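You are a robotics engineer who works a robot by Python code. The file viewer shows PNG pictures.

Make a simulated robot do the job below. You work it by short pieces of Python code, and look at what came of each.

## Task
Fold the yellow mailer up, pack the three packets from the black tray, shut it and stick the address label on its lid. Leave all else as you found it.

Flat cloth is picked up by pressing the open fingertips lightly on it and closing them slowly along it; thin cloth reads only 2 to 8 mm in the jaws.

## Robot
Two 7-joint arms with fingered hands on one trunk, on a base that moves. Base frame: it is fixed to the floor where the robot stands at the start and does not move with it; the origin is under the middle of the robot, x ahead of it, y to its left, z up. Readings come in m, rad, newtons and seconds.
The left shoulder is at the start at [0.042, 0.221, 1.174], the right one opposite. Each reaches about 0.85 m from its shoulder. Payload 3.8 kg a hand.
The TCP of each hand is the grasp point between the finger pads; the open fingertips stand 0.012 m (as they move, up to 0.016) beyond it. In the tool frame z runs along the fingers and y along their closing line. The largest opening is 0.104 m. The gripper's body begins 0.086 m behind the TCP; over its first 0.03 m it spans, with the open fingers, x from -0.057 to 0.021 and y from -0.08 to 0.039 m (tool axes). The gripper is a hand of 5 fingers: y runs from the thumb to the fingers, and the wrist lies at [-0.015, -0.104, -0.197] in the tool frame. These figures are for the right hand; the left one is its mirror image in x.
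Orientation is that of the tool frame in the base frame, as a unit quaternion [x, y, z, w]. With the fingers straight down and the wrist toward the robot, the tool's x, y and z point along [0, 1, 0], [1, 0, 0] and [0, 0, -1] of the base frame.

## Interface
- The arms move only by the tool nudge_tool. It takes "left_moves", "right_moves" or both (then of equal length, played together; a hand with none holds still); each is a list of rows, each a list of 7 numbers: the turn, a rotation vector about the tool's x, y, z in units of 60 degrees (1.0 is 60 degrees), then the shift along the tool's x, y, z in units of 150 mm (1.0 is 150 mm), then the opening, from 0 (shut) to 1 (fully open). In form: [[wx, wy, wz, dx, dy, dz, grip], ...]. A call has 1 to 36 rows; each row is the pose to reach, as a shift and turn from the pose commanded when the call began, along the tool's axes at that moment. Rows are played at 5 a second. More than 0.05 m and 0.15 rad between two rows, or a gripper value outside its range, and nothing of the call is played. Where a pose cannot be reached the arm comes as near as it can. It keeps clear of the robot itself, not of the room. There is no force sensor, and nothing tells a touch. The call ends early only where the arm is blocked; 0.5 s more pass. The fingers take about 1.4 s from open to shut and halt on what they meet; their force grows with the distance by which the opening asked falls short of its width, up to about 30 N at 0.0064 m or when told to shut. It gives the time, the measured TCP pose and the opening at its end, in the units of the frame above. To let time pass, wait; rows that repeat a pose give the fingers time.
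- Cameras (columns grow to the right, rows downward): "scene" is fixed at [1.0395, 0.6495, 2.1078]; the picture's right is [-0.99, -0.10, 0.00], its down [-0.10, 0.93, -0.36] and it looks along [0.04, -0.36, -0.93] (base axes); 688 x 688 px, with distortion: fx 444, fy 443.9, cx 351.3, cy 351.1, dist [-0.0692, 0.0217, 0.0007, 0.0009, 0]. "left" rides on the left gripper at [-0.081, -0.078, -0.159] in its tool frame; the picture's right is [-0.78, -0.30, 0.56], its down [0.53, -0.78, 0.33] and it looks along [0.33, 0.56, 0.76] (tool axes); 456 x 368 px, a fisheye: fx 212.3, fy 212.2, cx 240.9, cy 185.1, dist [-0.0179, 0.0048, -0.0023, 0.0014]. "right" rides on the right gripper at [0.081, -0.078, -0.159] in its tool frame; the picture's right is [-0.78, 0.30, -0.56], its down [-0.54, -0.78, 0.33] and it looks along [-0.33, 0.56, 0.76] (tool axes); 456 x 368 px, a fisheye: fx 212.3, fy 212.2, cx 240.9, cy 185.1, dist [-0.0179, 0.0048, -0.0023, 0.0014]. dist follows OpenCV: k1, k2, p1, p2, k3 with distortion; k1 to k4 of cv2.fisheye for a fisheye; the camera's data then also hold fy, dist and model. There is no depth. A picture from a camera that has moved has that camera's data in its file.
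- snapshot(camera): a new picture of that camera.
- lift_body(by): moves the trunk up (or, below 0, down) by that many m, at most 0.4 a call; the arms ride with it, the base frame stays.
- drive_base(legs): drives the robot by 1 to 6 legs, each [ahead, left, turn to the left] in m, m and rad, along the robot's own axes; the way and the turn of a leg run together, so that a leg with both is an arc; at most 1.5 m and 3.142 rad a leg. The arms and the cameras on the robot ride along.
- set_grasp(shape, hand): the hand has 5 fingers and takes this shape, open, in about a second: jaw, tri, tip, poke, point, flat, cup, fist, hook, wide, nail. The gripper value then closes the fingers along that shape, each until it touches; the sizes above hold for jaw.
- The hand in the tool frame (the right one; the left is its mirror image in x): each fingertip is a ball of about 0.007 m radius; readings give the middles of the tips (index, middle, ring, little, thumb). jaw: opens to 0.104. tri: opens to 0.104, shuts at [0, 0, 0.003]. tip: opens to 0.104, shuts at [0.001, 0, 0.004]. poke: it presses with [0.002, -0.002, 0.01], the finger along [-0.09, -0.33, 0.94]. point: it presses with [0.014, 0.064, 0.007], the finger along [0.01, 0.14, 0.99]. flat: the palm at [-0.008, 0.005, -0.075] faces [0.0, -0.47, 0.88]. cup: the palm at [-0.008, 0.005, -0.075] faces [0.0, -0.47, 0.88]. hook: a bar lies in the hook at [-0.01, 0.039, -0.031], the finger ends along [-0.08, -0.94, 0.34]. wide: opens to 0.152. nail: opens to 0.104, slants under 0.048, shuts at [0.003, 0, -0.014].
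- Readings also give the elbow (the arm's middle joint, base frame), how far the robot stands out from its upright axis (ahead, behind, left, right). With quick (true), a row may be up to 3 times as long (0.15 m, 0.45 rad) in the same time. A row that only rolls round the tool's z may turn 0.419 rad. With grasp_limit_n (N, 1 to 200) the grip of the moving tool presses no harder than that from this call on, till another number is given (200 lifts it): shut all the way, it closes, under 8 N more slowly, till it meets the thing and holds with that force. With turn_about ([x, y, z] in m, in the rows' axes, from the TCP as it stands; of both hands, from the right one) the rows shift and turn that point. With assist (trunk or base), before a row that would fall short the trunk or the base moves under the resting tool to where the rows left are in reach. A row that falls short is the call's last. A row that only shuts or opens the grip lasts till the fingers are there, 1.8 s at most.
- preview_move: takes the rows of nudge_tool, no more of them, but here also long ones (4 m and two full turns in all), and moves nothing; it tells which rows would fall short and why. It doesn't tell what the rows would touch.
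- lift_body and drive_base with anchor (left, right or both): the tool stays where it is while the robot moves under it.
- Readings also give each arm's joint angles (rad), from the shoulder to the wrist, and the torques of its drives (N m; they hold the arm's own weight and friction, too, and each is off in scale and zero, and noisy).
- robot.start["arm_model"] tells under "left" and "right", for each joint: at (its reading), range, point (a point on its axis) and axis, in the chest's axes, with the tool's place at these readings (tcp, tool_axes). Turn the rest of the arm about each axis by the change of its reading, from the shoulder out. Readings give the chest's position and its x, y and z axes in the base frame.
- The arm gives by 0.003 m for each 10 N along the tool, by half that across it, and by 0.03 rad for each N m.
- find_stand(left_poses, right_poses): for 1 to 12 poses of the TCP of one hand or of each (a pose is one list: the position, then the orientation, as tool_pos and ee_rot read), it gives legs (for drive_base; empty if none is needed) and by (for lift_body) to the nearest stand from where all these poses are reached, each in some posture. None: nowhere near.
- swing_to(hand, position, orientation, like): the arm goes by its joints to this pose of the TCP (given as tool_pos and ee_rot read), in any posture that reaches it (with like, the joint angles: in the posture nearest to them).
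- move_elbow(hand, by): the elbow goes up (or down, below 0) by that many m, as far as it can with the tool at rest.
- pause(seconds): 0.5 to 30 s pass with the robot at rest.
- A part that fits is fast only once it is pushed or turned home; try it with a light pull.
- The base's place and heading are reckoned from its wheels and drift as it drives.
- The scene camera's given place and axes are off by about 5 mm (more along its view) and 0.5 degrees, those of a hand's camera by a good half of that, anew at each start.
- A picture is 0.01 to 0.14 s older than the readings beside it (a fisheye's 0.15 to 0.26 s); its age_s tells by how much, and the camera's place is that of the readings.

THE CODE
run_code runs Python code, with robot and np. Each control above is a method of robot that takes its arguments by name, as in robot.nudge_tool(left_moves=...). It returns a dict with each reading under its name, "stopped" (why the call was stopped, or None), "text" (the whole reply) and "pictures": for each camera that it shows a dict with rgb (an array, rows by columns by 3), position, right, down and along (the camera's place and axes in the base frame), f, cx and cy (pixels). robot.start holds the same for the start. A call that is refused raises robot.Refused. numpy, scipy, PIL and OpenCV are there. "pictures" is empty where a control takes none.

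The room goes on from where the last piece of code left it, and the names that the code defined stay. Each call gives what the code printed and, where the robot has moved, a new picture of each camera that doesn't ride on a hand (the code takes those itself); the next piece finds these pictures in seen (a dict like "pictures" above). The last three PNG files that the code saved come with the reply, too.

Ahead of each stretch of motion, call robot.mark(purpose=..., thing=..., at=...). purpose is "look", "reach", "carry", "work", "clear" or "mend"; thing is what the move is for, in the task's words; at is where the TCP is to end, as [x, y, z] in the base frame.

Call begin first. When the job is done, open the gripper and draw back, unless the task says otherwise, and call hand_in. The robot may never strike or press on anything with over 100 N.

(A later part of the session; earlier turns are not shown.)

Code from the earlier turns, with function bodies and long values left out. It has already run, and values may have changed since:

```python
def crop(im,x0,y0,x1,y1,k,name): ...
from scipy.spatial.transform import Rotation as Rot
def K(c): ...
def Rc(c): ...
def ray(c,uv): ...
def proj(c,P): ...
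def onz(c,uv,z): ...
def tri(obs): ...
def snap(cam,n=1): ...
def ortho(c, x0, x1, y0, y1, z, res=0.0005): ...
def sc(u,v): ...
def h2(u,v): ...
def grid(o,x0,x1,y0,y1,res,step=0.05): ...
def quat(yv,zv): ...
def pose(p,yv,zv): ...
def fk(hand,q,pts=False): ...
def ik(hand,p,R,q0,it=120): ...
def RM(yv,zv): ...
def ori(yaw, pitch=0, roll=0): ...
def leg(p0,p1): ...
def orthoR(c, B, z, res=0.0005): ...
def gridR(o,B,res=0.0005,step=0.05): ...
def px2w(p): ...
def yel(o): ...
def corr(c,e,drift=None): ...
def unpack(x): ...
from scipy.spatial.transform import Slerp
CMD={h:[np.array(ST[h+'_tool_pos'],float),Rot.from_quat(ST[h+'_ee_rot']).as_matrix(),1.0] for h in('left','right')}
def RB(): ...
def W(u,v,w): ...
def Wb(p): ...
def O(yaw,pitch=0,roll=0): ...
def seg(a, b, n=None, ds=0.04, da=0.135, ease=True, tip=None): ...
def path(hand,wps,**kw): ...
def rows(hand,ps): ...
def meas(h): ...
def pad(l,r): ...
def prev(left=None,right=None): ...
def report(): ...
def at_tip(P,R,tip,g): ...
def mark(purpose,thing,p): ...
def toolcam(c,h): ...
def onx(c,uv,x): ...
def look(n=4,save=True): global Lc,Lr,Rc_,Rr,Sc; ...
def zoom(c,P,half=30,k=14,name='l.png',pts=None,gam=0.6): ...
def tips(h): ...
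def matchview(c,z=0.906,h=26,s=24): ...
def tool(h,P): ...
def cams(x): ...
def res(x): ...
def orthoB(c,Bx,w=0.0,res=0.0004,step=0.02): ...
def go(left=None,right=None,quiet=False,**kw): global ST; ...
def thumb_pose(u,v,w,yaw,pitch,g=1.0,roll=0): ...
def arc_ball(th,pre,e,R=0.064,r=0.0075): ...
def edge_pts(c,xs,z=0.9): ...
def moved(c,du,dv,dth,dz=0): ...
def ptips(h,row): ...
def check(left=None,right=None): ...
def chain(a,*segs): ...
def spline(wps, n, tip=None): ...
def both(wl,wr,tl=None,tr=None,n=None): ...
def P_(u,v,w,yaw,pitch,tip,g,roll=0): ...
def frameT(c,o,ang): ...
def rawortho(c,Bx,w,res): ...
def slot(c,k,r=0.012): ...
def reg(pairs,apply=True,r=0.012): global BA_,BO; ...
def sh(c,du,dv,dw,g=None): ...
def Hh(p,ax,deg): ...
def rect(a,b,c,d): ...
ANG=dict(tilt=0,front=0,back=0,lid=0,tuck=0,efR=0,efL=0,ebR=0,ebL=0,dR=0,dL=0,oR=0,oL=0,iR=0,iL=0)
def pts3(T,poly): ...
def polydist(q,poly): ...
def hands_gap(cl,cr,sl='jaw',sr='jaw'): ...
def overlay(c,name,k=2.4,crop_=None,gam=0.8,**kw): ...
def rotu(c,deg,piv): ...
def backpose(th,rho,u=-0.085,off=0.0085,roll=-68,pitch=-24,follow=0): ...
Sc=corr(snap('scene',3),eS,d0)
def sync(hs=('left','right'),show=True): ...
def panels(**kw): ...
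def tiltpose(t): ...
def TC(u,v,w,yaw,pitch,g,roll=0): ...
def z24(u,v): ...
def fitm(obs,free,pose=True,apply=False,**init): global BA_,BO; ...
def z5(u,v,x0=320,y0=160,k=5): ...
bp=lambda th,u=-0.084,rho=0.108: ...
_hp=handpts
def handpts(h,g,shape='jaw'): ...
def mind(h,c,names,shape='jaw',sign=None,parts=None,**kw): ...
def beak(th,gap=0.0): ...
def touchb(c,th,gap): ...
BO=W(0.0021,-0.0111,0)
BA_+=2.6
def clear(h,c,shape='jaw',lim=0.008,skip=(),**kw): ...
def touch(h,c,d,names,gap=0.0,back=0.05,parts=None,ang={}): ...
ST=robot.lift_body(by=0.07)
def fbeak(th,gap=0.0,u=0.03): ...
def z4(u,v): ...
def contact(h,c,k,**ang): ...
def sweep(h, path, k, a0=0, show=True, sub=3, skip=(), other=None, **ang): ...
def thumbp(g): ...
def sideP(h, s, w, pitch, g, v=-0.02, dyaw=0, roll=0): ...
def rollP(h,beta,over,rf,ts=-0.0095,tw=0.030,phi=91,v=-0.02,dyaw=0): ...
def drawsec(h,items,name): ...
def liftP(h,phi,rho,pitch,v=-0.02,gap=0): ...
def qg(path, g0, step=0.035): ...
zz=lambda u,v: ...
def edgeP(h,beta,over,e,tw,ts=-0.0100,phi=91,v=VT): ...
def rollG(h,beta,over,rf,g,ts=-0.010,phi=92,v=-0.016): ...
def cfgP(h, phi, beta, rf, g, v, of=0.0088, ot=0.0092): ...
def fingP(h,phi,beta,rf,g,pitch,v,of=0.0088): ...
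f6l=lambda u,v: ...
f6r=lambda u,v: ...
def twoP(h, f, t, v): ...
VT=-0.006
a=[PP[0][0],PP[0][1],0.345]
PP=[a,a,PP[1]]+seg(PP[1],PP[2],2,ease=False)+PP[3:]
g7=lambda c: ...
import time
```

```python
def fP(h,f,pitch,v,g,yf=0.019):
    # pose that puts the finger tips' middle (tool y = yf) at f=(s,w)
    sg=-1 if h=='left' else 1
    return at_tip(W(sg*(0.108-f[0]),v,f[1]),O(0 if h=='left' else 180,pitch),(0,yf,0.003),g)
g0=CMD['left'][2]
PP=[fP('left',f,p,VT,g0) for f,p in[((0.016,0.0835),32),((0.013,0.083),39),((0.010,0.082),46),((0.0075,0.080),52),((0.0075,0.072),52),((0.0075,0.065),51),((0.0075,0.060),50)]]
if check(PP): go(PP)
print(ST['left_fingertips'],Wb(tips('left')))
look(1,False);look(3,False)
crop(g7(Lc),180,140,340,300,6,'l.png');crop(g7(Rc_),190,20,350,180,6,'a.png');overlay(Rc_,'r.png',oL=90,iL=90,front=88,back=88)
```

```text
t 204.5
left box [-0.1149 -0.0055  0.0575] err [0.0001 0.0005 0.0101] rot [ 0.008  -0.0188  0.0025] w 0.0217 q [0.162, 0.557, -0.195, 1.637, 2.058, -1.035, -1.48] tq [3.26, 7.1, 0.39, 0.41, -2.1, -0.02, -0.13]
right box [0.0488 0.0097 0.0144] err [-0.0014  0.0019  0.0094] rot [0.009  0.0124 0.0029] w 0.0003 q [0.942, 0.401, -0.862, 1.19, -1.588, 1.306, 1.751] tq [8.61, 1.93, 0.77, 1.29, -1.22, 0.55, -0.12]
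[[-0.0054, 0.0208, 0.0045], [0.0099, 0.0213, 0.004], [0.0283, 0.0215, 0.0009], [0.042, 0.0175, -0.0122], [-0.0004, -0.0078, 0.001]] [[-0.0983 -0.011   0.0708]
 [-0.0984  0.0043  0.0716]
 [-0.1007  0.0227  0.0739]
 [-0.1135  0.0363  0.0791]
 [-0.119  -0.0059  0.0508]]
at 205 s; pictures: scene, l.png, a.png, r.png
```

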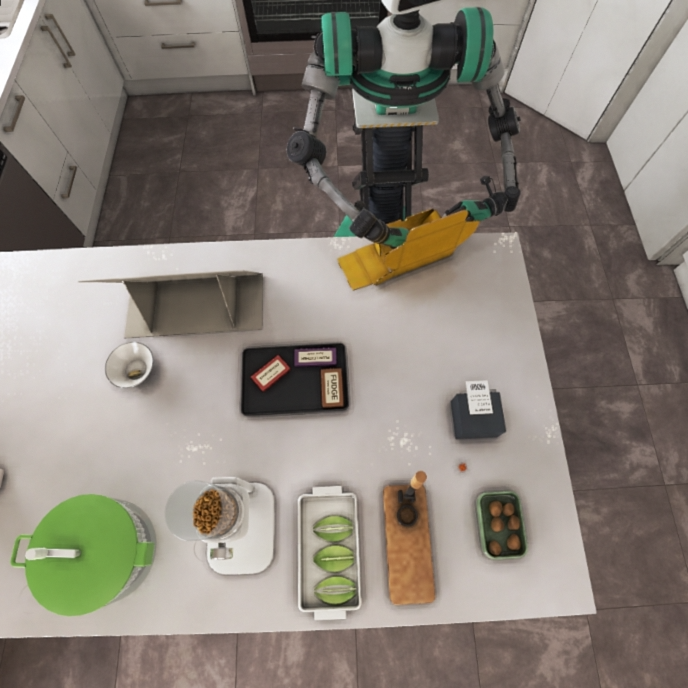

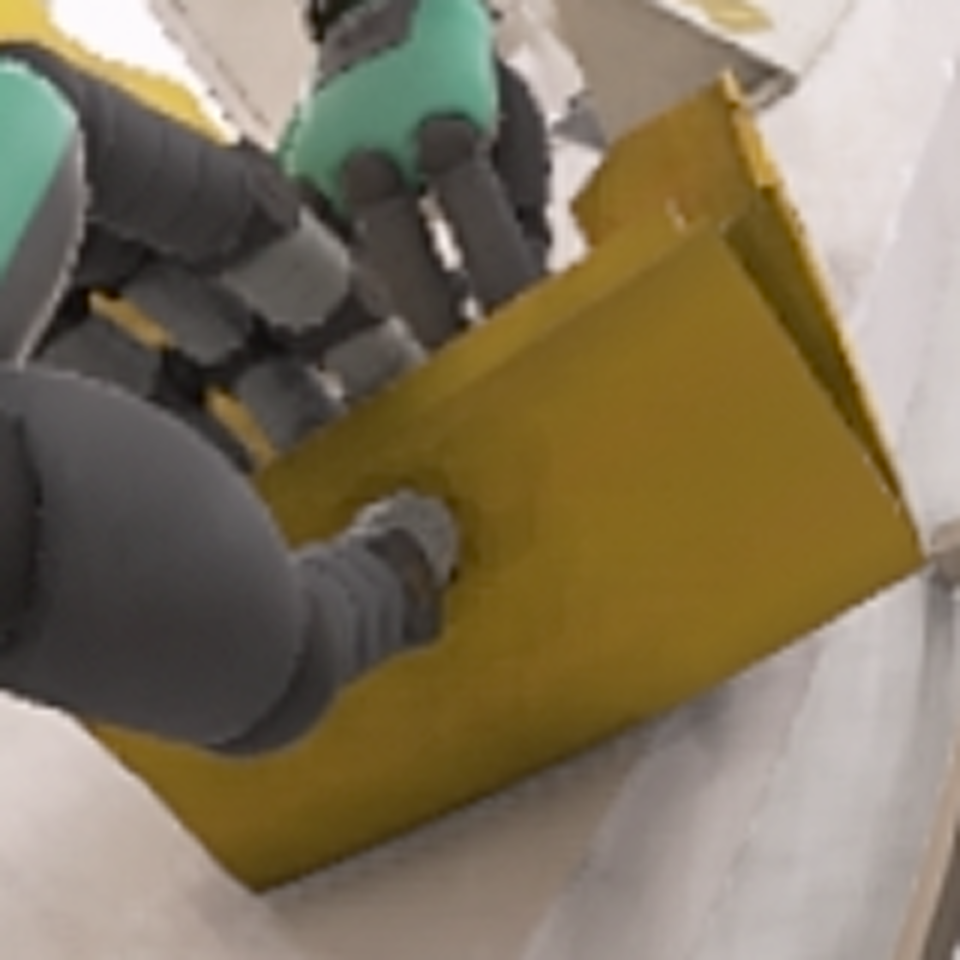

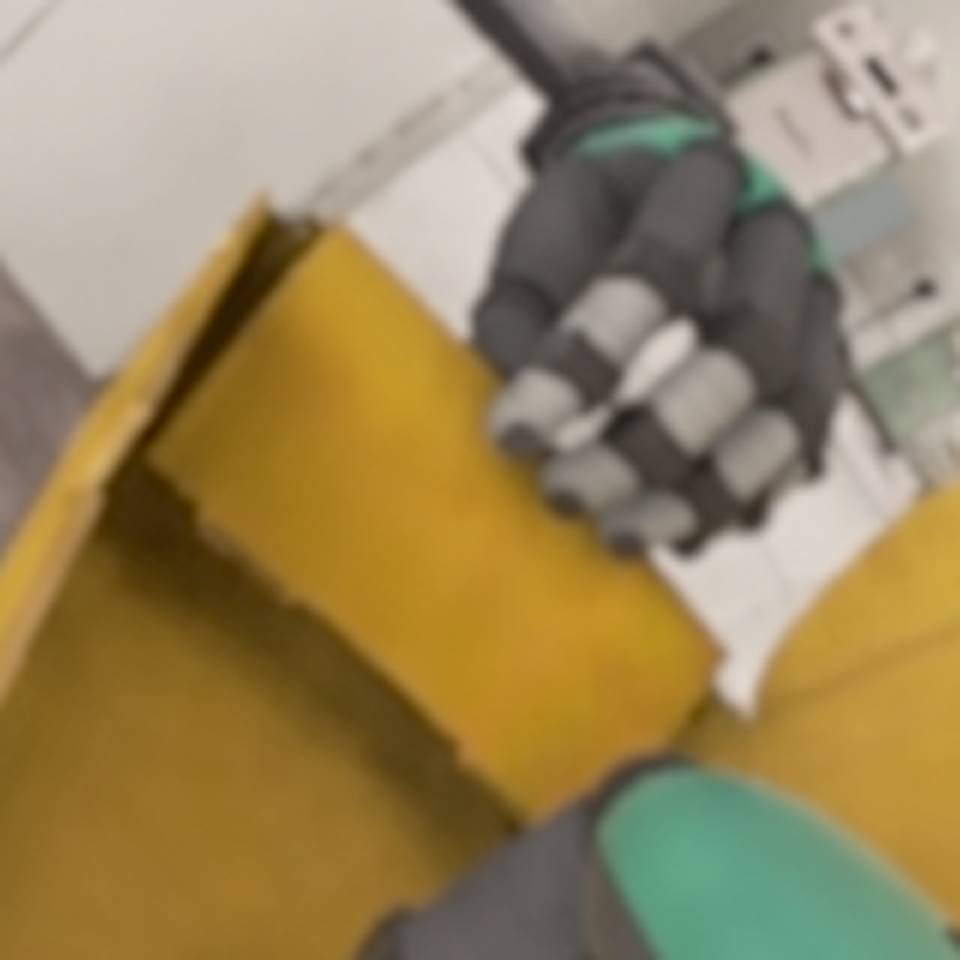

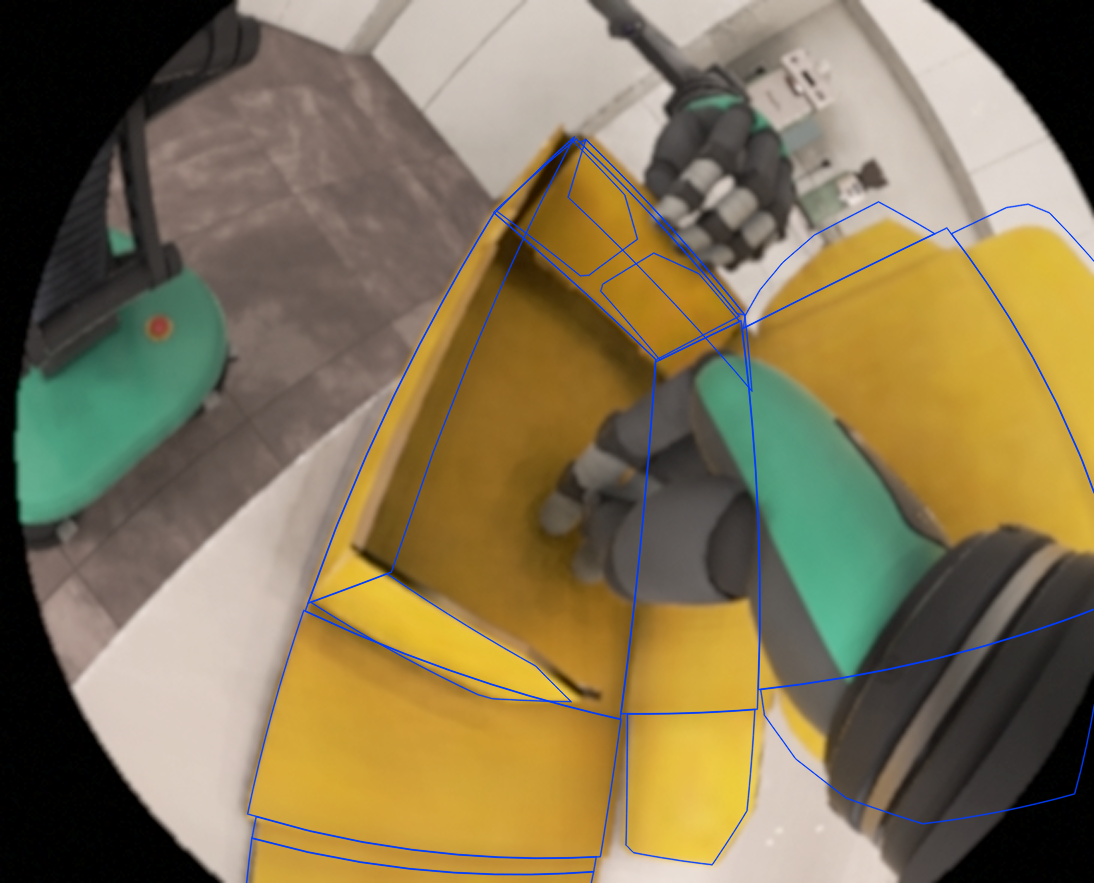

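```python
PP=[fP('left',f,p,VT,g0,0.020) for f,p in[((0.008,0.072),52),((0.006,0.080),57),((0.002,0.081),62),((0.0015,0.074),63),((0.0015,0.066),63),((0.002,0.059),62)]]
if check(PP): go(PP)
print(ST['left_fingertips'],Wb(tips('left')))
look(1,False);look(3,False)
crop(g7(Lc),180,140,340,300,6,'l.png');crop(g7(Rc_),190,20,350,180,6,'a.png');overlay(Rc_,'r.png',oL=90,iL=90,front=88,back=88)
```

```text
t 206.4
left box [-0.1193 -0.0064  0.0532] err [-0.0012 -0.0004  0.0105] rot [ 0.0161 -0.0239  0.0031] w 0.0207 q [0.138, 0.421, -0.108, 1.489, 2.206, -1.18, -1.693] tq [-0.29, 6.97, -0.67, -0.92, -3.69, 0.16, -0.19]
right box [0.0495 0.0092 0.0153] err [-0.0007  0.0015  0.0103] rot [0.009  0.0124 0.0029] w 0.0001 q [0.942, 0.401, -0.862, 1.19, -1.588, 1.307, 1.751] tq [8.32, 1.55, 0.53, 1.47, -0.92, 0.64, -0.09]
[[-0.0058, 0.0248, 0.0045], [0.0114, 0.0251, 0.005], [0.028, 0.0231, 0.0014], [0.0418, 0.015, -0.0116], [-0.0007, -0.0079, 0.0005]] [[-0.1041 -0.0125  0.0733]
 [-0.1036  0.0047  0.0736]
 [-0.1077  0.0213  0.0737]
 [-0.123   0.0351  0.0725]
 [-0.1223 -0.007   0.0459]]
at 207 s; pictures: scene, l.png, a.png, r.png
```

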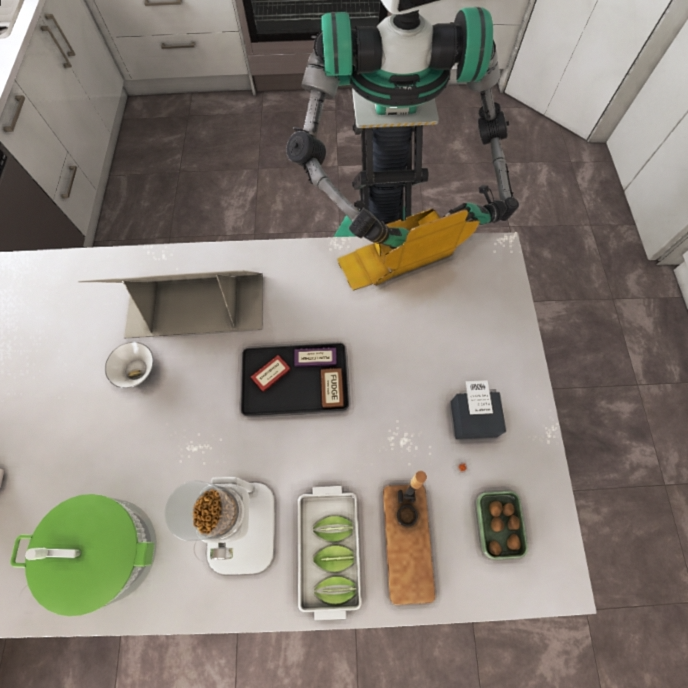

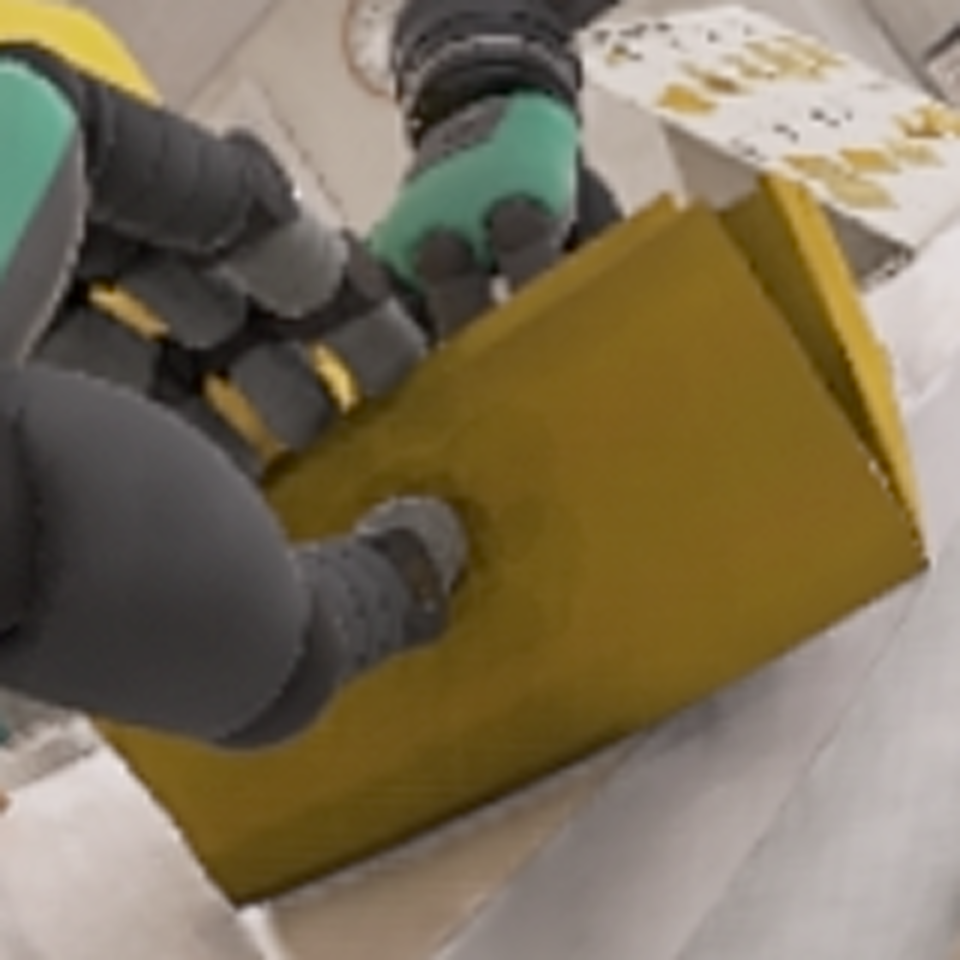

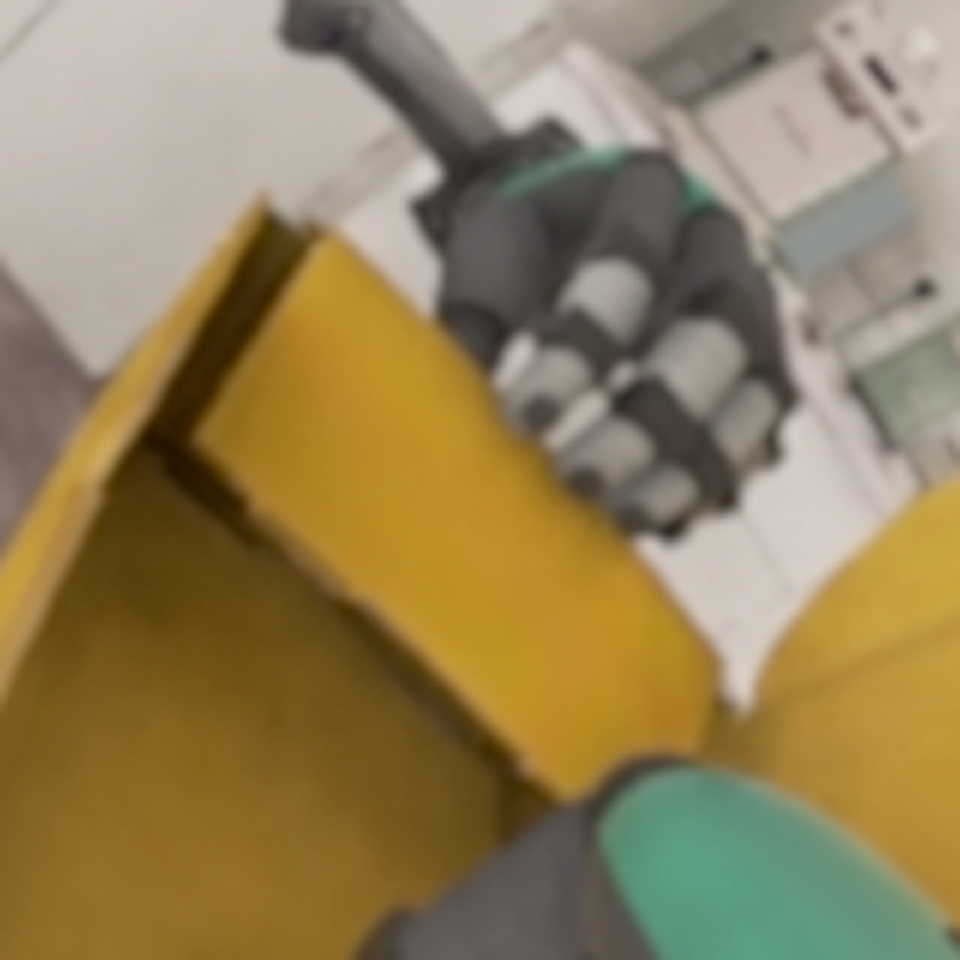

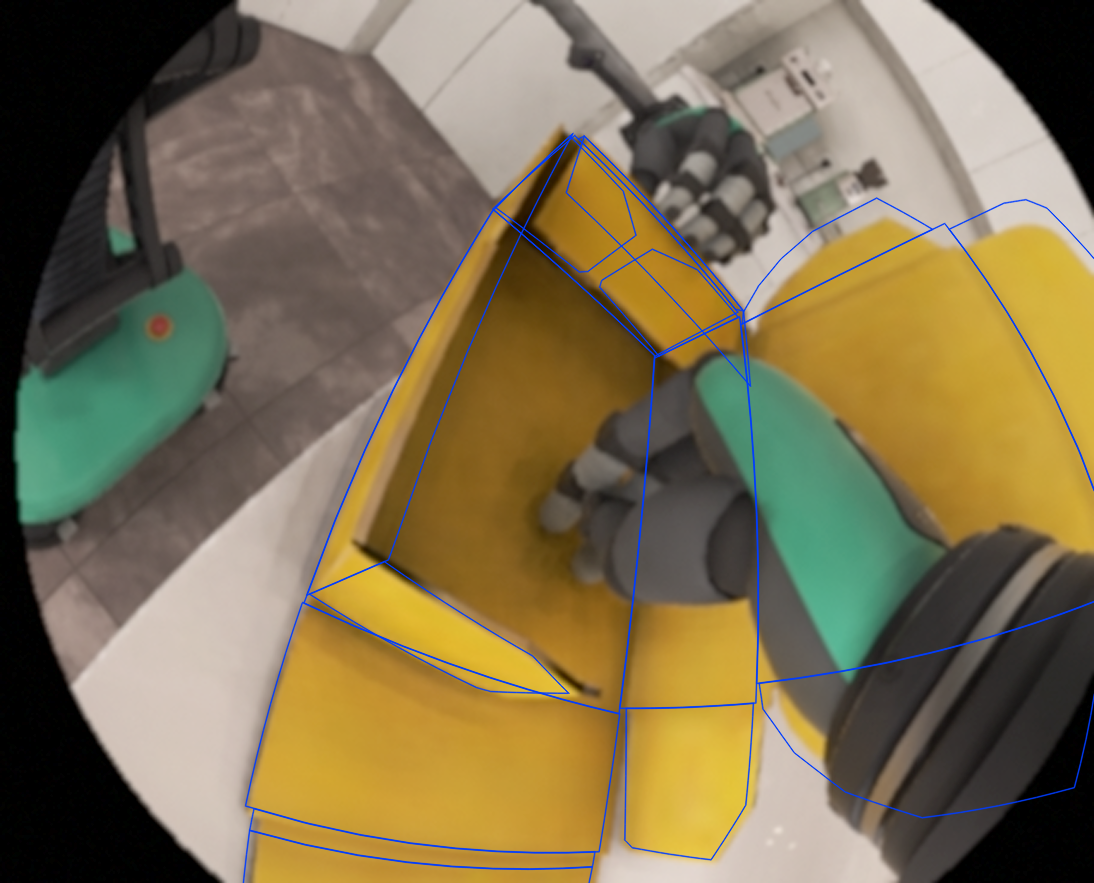

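```python
_hp0=_hp
def _hpw(h,g):
    o=0.007+0.076*g;L=[]
    def limb(nm,ps,rs):
        for a,b,ra,rb in zip(ps,ps[1:],rs,rs[1:]):
            n=max(2,int(np.linalg.norm(np.array(a)-b)/0.005)+1)
            for t in np.linspace(0,1,n): L.append((nm,np.array(a)*(1-t)+np.array(b)*t,ra*(1-t)+rb*t))
    def swing(ps,tipy):
        ps=np.array(ps,float);d=ps[-1,1:]-ps[0,1:];l=np.linalg.norm(d);dy=tipy-ps[0,1];n=np.array([dy,np.sqrt(max(l*l-dy*dy,1e-6))]);z=(n[0]+1j*n[1])/(d[0]+1j*d[1])
        q=((ps[:,1]-ps[0,1])+1j*(ps[:,2]-ps[0,2]))*z;return np.c_[ps[:,0],ps[0,1]+q.real,ps[0,2]+q.imag]
    fr=[.0105,.009,.008,.0075]
    limb('index',swing([(.010,.029,-.081),(.008,.049,-.036),(.007,.056,-.012),(.006,.0585,.003)],o),fr)
    limb('middle',swing([(-.010,.036,-.086),(-.012,.0634,-.040),(-.011,.064,-.0124),(-.011,.059,.004)],o),fr)
    limb('ring',swing([(-.030,.031,-.086),(-.029,.058,-.042),(-.028,.061,-.016),(-.028,.06,0)],o),fr)
    limb('little',swing([(-.047,.022,-.087),(-.045,.046,-.055),(-.044,.054,-.035),(-.043,.057,-.019)],min(o,0.075)),fr)
    limb('thumb',swing([(.005,-.0255,-.0945),(.002,-.0415,-.05),(0,-.054,-.018),(0,-.0594,.003)],-o),[.017,.012,.009,.0075])
    for x in(.008,-.008,-.025,-.042): limb('palm',[(x,-.035,-.115),(x,.02,-.09)],[.017,.015])
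    limb('cuff',[(-.015,-.056,-.135),(-.015,-.104,-.197)],[.036,.045])
    limb('cam',[(.081,-.078,-.159),(.085,-.088,-.175)],[.02,.022])
    m=np.array([-1,1,1]) if h=='left' else np.ones(3)
    return np.array([l[0] for l in L]),np.array([l[1]*m for l in L]),np.array([l[2] for l in L])
def handpts(h,g,shape='jaw'): return _hpw(h,g) if shape=='wide' else _hp(h,g if g>0.02 else -0.09,shape)
def HS(u,v,w,dl,g,yaw=0):
    d=np.radians(dl);z=np.array([-np.cos(d),0,-np.sin(d)]);y=np.array([0,1.,0]);R=Rot.from_euler('z',yaw,degrees=True).as_matrix()@np.c_[np.cross(y,z),y,z]
    return [W(u,v,w),RB()@R,g]
ANG.update(front=81.5,back=83,oL=87,iL=130,efL=88,ebL=88,efR=82,ebR=-8)
for dl in (25,35,45):
    c=HS(0.083,-0.003,0.034,dl,1.0)
    nm,P,r=handpts('right',1.0,'wide');Q=Wb(c[0]+P@c[1].T)
    print(dl,{n:np.round(Q[nm==n][-1],3).tolist() for n in('index','middle','ring','little','thumb')},clear('right',c,'wide',lim=0.008,back=88,ebR=35))
    pr=spline([CMD['right'],sh(CMD['right'],0.005,-0.005,0.08),HS(0.185,0.010,0.085,dl,0.05),HS(0.17,0.012,0.045,dl,0.05),c],None);print(len(pr),check(None,pr))
```

```text
25 {'index': [0.09, 0.08, 0.044], 'middle': [0.093, 0.08, 0.027], 'ring': [0.105, 0.08, 0.014], 'little': [0.13, 0.072, 0.008], 'thumb': [0.091, -0.086, 0.038]} ['thumb-front(in) -7', 'index-back(out) -9', 'middle-back(out) 2', 'ring-back(out) 3', 'index-lid(in) 5', 'thumb-efR(out) -7', 'index-ebR(in) -9', 'little-ebR(out) 2', 'middle-ebR(out) -2', 'ring-ebR(out) -2', 'index-dR(in) 3', 'little-oR(in) 0', 'little-table 1']
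20 True
35 {'index': [0.088, 0.08, 0.045], 'middle': [0.094, 0.08, 0.028], 'ring': [0.109, 0.08, 0.018], 'little': [0.134, 0.072, 0.017], 'thumb': [0.09, -0.086, 0.039]} ['thumb-front(in) -9', 'index-back(out) -9', 'middle-back(out) 2', 'ring-back(out) 4', 'index-lid(in) -0', 'thumb-efR(out) -10', 'index-ebR(in) -7', 'little-ebR(out) 2', 'middle-ebR(out) -1', 'ring-ebR(out) -2', 'index-dR(in) -1']
20 True
45 {'index': [0.086, 0.08, 0.045], 'middle': [0.095, 0.08, 0.03], 'ring': [0.111, 0.08, 0.022], 'little': [0.136, 0.072, 0.026], 'thumb': [0.089, -0.086, 0.04]} ['thumb-front(in) -8', 'index-back(out) -9', 'middle-back(out) 2', 'ring-back(out) 4', 'index-lid(in) -5', 'thumb-efR(in) -10', 'index-ebR(in) -3', 'little-ebR(out) 1', 'middle-ebR(out) 1', 'ring-ebR(out) -0', 'index-dR(in) -5', 'middle-dR(in) 6']
19 True
at 209 s; pictures: scene
```

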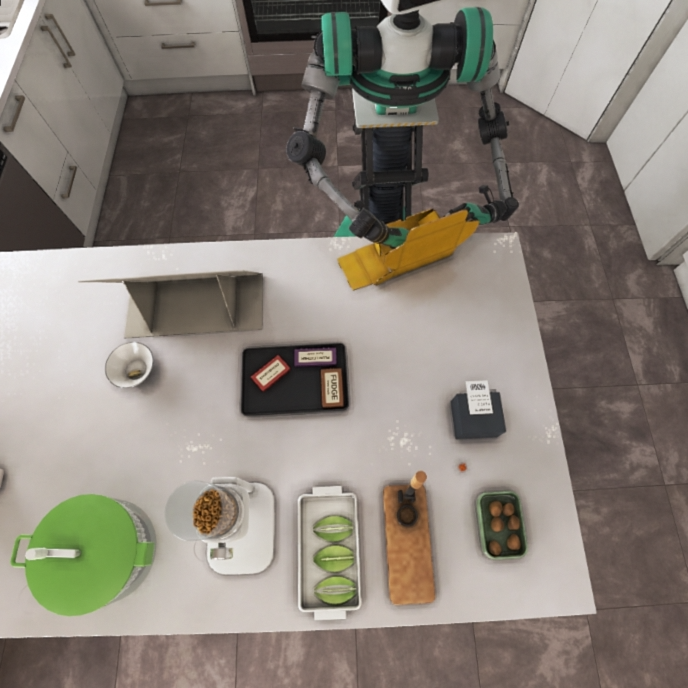

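```python
gr=CMD['right'][2]
pre=HS(0.190,0.010,0.046,27,gr)
up=sh(CMD['right'],0.004,-0.004,0.06)
midR=Rot.from_matrix([CMD['right'][1],pre[1]]);mR=Slerp([0,1],midR)([0.3,0.75]).as_matrix()
pr=spline([CMD['right'],up,[W(0.11,-0.005,0.105),mR[0],gr],[W(0.18,0.004,0.08),mR[1],gr],pre],None)
for c in pr: print(Wb(c[0]),clear('right',c,lim=0.010))
print(clear('right',[pre[0],pre[1],1.0],'wide',lim=0.02))
lp=sh(CMD['left'],0.0015,0,0.006)
mark('reach','yellow mailer (front and back wall)',pre[0])
if check([lp]*len(pr),pr):
    go([sh(CMD['left'],0.001,0,0.003)]+[lp]*(len(pr)-1),pr)
    ST=robot.set_grasp(shape='wide',hand='right');CMD['right'][2]=1.0;print(ST['right_fingertips'],ST['right_gripper_width'],ST['stopped'])
look(1,False);look(3,False)
overlay(Rc_,'r.png');overlay(Lc,'l.png');overlay(Sc,'a.png',5,(320,160,520,320))
```

```text
[0.0508 0.0065 0.0278] []
[0.0547 0.0035 0.0666] []
[0.0636 0.0009 0.0817] []
[ 0.0772 -0.0016  0.0934] []
[ 0.0927 -0.0036  0.1013] []
[ 0.107  -0.0049  0.1048] []
[ 0.119  -0.0051  0.1045] []
[ 0.1318 -0.0045  0.1025] []
[ 0.1447 -0.0033  0.0992] []
[ 0.1569 -0.0017  0.0949] []
[0.1675 0.0003 0.0899] []
[0.1758 0.0024 0.0844] []
[0.1809 0.0045 0.0786] []
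[0.1846 0.0063 0.071 ] []
[0.1876 0.008  0.0614] []
[0.1896 0.0095 0.0505] []
[0.19  0.01  0.046] ['little-iR(in) 7', 'little-table 9']
['little-table 15']
t 213.1
left box [-0.1174 -0.0047  0.0539] err [-0.0009  0.0013  0.0052] rot [ 0.0086 -0.018   0.0009] w 0.0202 q [0.136, 0.422, -0.112, 1.504, 2.199, -1.169, -1.677] tq [3.49, 5.67, 0.76, 1.48, -2.05, 0.37, -0.1]
right box [0.1908 0.0096 0.0471] err [ 0.0008 -0.0004  0.0011] rot [ 0.0042  0.0032 -0.0014] w 0.0005 q [0.805, 0.569, -0.581, 0.881, -1.134, 1.173, 2.873] tq [16.57, 3.75, 5.01, 4.81, 1.12, 0.03, -0.15]
[[0.0065, 0.0804, -0.0124], [-0.011, 0.0811, -0.0118], [-0.0281, 0.0797, -0.0151], [-0.0483, 0.0733, -0.0321], [-0.0008, -0.0811, -0.0121]] 0.1467 None
at 215 s; pictures: scene, r.png, l.png, a.png
```

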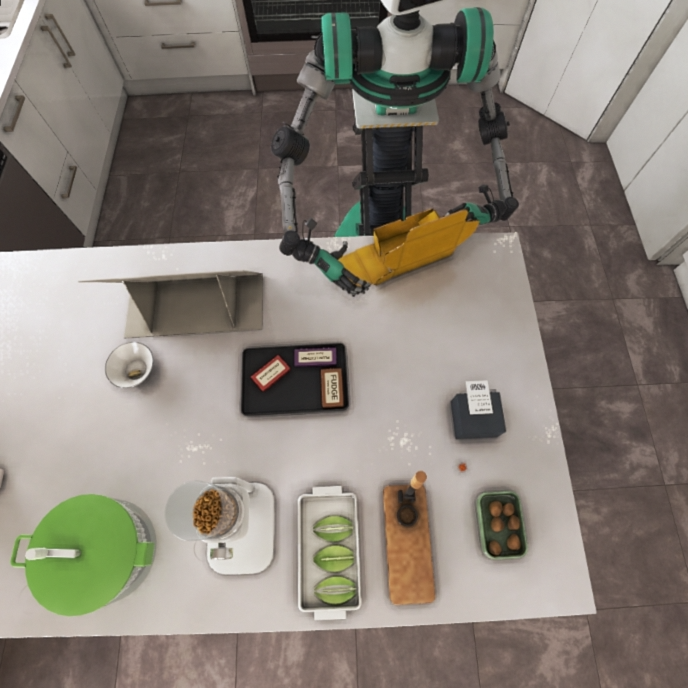

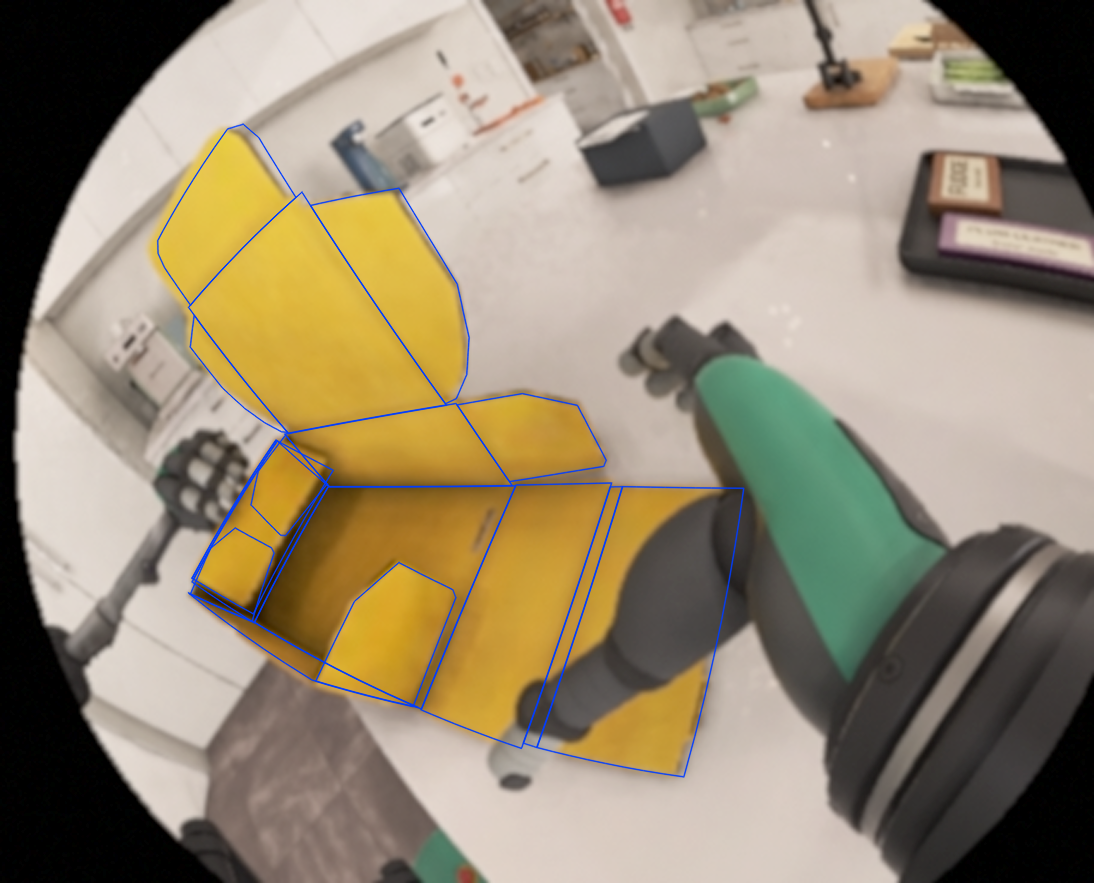

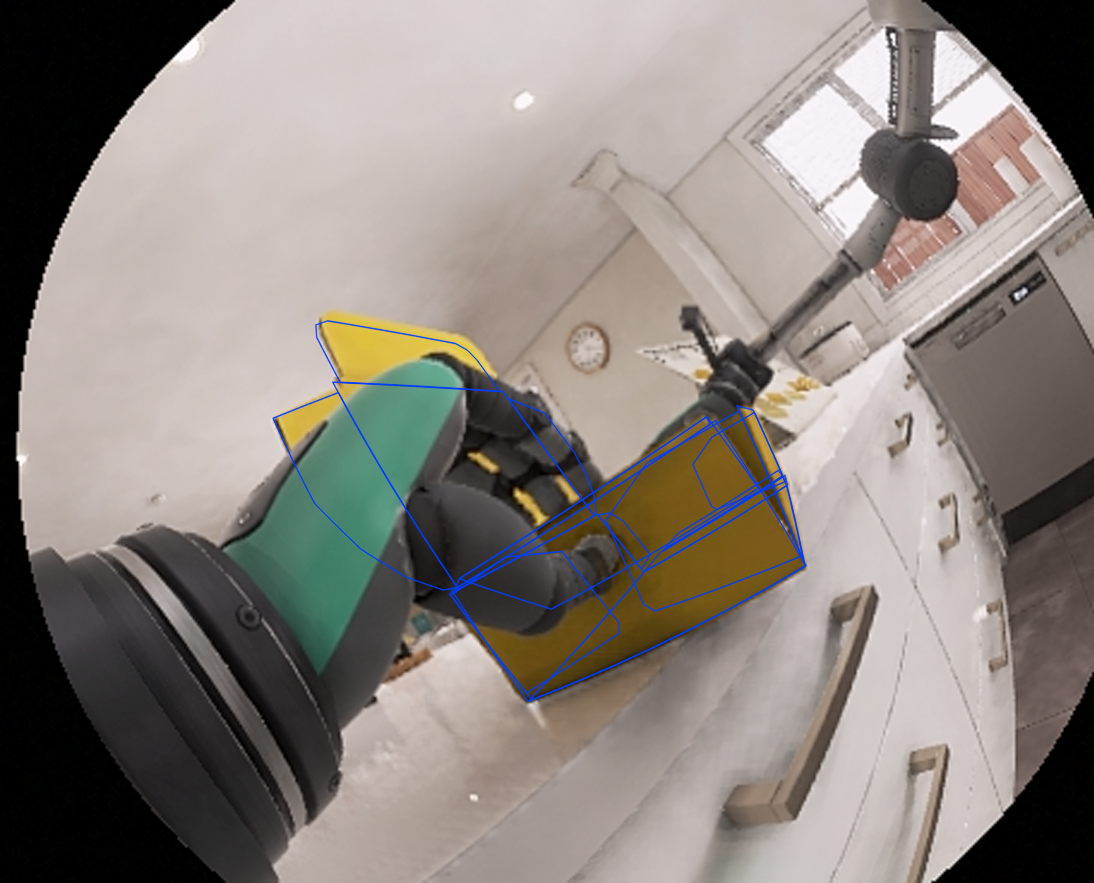

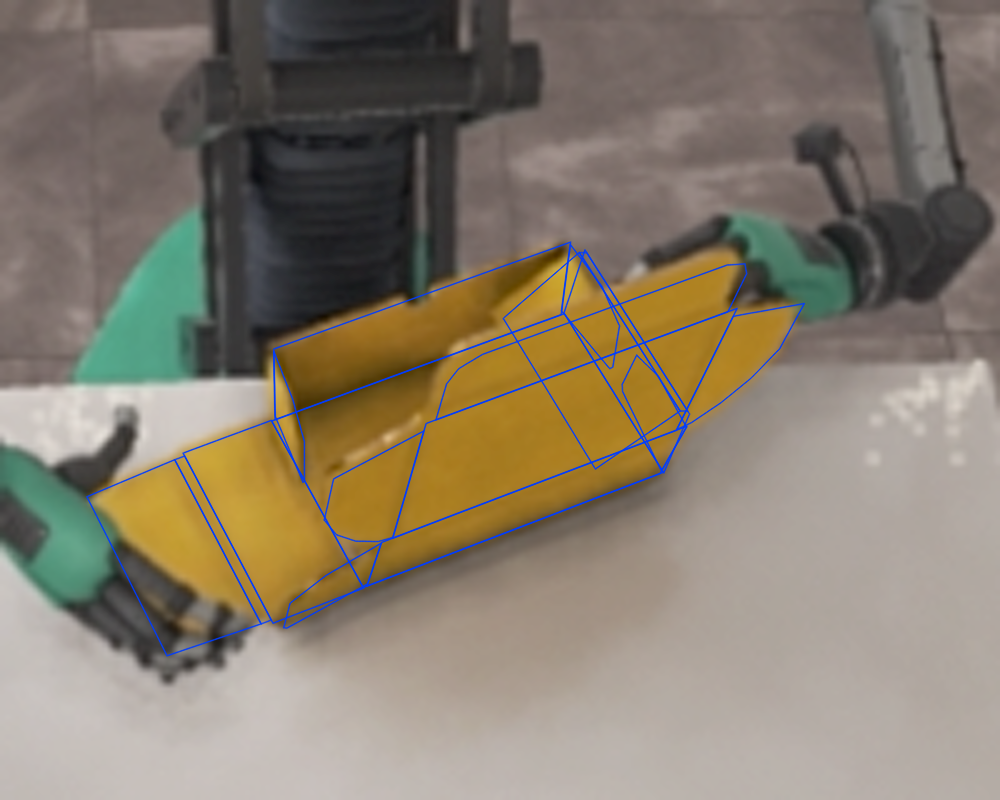

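```python
sync(('right',),False)
wp=[CMD['right'],HS(0.150,0.014,0.042,27,1.0),HS(0.122,0.004,0.040,27,1.0),HS(0.100,-0.002,0.039,27,1.0),HS(0.089,-0.001,0.039,27,1.0)]
pr=spline(wp,7)
for c in pr: print(Wb(c[0]),clear('right',c,'wide',lim=0.006))
lp=CMD['left'];l2=sh(lp,0.001,0,0.004)
L_=[lp]*4+[sh(lp,0.0005,0,0.002),l2,l2]
mark('work','yellow mailer (hold walls upright)',pr[-1][0])
if check(L_,pr): go(L_,pr)
print(ST['right_fingertips'],Wb(tips('right')))
look(1,False);look(3,False)
A=dict(front=88,back=88,ebR=30)
overlay(Rc_,'r.png',**A);overlay(Lc,'l.png',**A);overlay(Sc,'a.png',5,(320,160,520,320),**A)
```

```text
[0.1808 0.0127 0.0451] []
[0.1634 0.0146 0.0432] []
[0.146  0.0133 0.0417] ['index-ebR(out) 3', 'middle-ebR(out) 6']
[0.1296 0.0069 0.0405] ['index-ebR(out) -7', 'little-ebR(out) 1', 'middle-ebR(out) -5', 'ring-ebR(out) -4']
[0.1131 0.001  0.0395] ['index-ebR(in) -7', 'little-ebR(in) -7', 'middle-ebR(in) -8', 'ring-ebR(out) -9']
[ 0.0959 -0.002   0.039 ] ['thumb-front(out) -2', 'index-back(out) -4', 'middle-back(out) 1', 'thumb-efR(out) -2', 'index-ebR(out) -7', 'little-ebR(in) -6', 'middle-ebR(out) -8', 'ring-ebR(in) -9', 'index-dR(in) 3']
[ 0.089 -0.001  0.039] ['thumb-front(out) -6', 'index-back(out) -7', 'middle-back(out) 1', 'ring-back(out) 5', 'index-lid(out) 2', 'thumb-efR(out) -6', 'index-ebR(out) -9', 'little-ebR(in) -8', 'middle-ebR(out) -9', 'ring-ebR(in) -8', 'index-dR(in) 0']
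t 218.8
left box [-0.115  -0.0052  0.0565] err [0.0005 0.0008 0.0038] rot [ 0.0055 -0.0114  0.0035] w 0.0205 q [0.136, 0.429, -0.113, 1.517, 2.194, -1.161, -1.662] tq [5.22, 4.11, 1.13, 3.98, -0.96, 0.3, -0.18]
right box [0.0935 0.0003 0.0392] err [0.0045 0.0013 0.0002] rot [ 0.0042  0.005  -0.0059] w 0.152 q [0.744, 0.7, -0.873, 1.279, -0.99, 0.812, 3.002] tq [13.14, -0.64, 3.59, 5.97, 0.78, 0.75, -0.16]
[[0.0059, 0.0842, -0.017], [-0.0106, 0.0832, -0.0129], [-0.0274, 0.0841, -0.017], [-0.0462, 0.0779, -0.0386], [-0.0009, -0.084, -0.0161]] [[ 0.1066  0.0844  0.0525]
 [ 0.1103  0.0835  0.0359]
 [ 0.1215  0.0844  0.0227]
 [ 0.1493  0.078   0.0156]
 [ 0.1078 -0.0838  0.0453]]
at 219 s; pictures: scene, r.png, l.png, a.png
```

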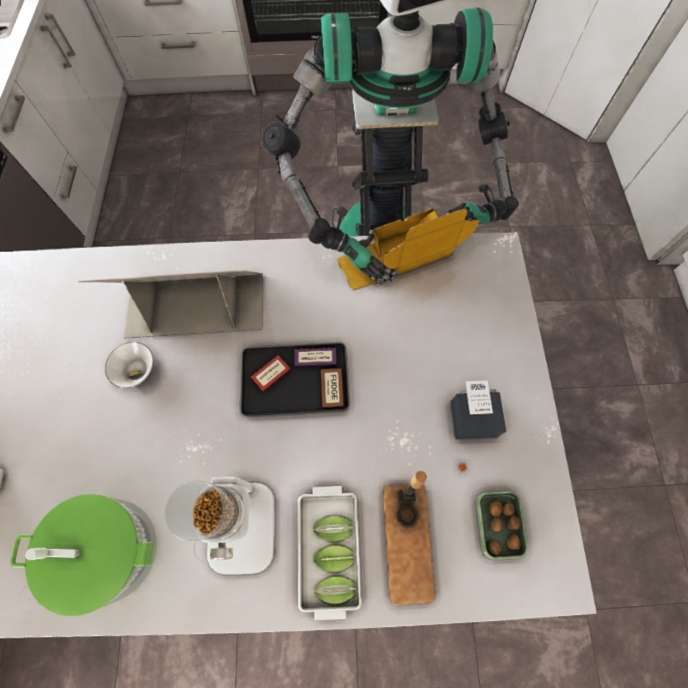

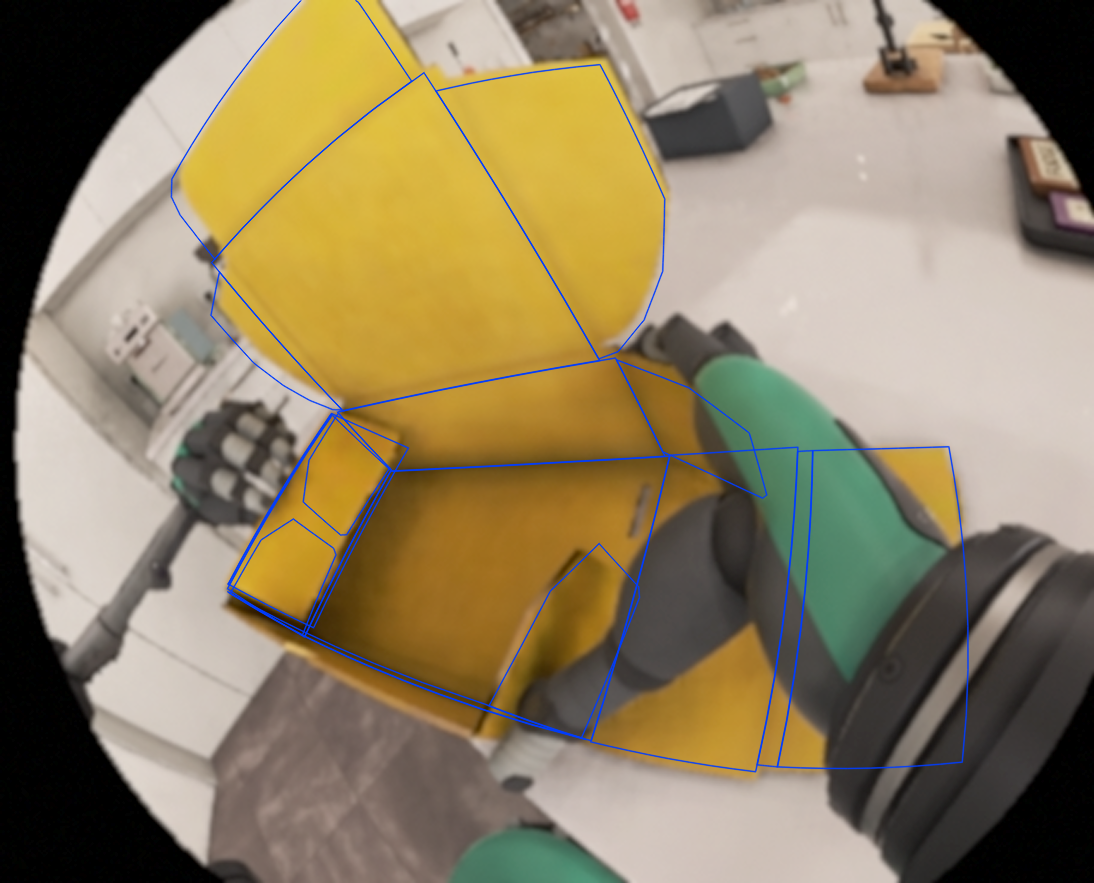

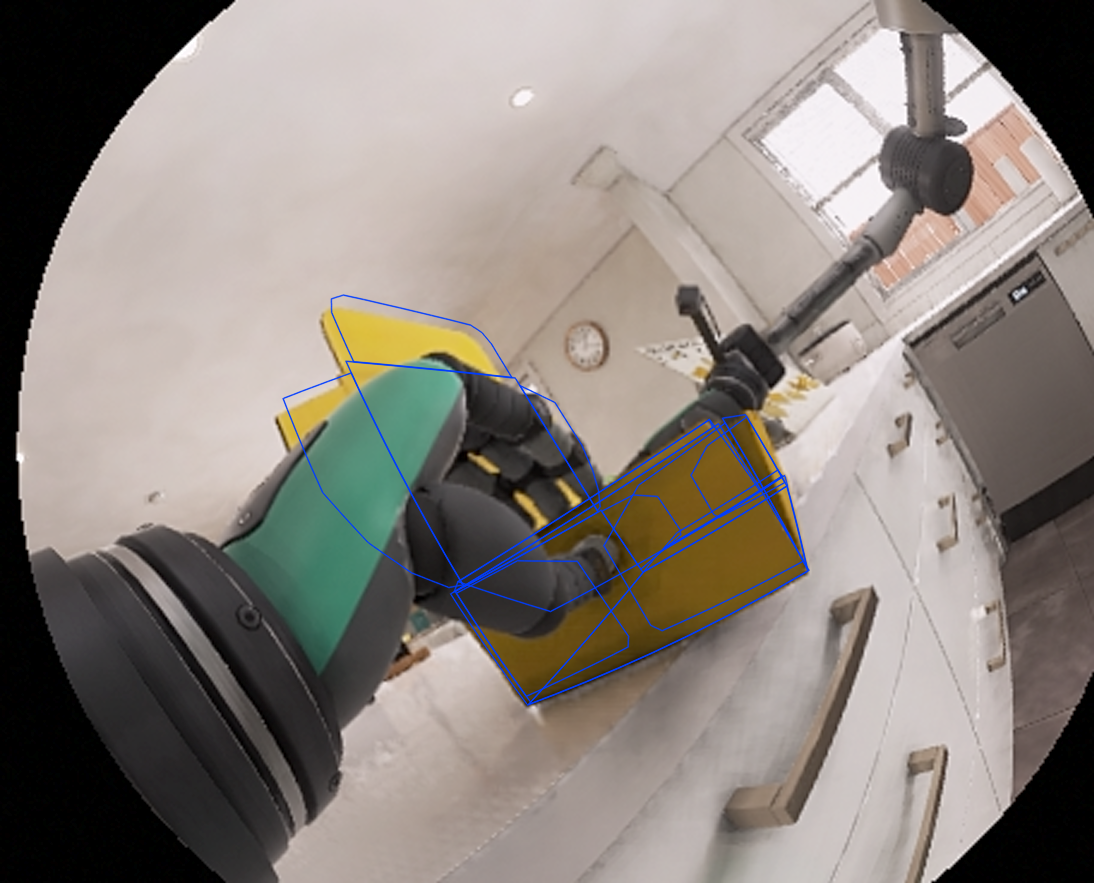

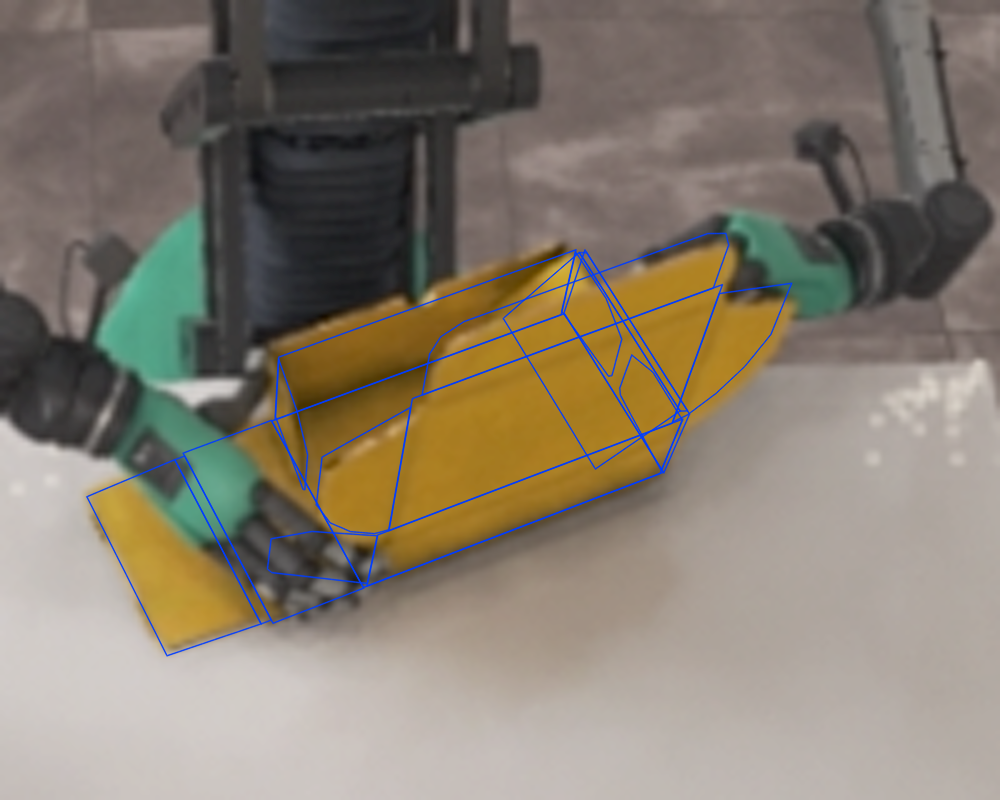

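```python
import inspect
print(ANG)
print(BO,BA_)
print(CMD)
look(1,True)
report()
```

```text
{'tilt': 0, 'front': 81.5, 'back': 83, 'lid': 2, 'tuck': 0, 'efR': 82, 'efL': 88, 'ebR': -8, 'ebL': 88, 'dR': 0, 'dL': 0, 'oR': 0, 'oL': 87, 'iR': 0, 'iL': 130}
[ 0.9292 -0.1978  0.9   ] 28.753266409526688
{'left': [array([ 0.8308, -0.2586,  0.9527]), array([[-0.481 ,  0.4116,  0.7741],
       [ 0.8767,  0.2258,  0.4247],
       [ 0.    ,  0.8829, -0.4695]]), np.float64(0.04559501350859481)], 'right': [array([ 1.0077, -0.1559,  0.939 ]), array([[-0.398 , -0.481 , -0.7811],
       [-0.2184,  0.8767, -0.4286],
       [ 0.891 ,  0.    , -0.454 ]]), 1.0]}
left box [-0.115  -0.0052  0.0565] err [0.0005 0.0008 0.0038] rot [ 0.0055 -0.0114  0.0035] w 0.0205 q [0.136, 0.429, -0.113, 1.517, 2.194, -1.161, -1.662] tq [5.22, 4.11, 1.13, 3.98, -0.96, 0.3, -0.18]
right box [0.0935 0.0003 0.0392] err [0.0045 0.0013 0.0002] rot [ 0.0042  0.005  -0.0059] w 0.152 q [0.744, 0.7, -0.873, 1.279, -0.99, 0.812, 3.002] tq [13.14, -0.64, 3.59, 5.97, 0.78, 0.75, -0.16]
at 219 s; pictures: l.png, r.png, a.png
```

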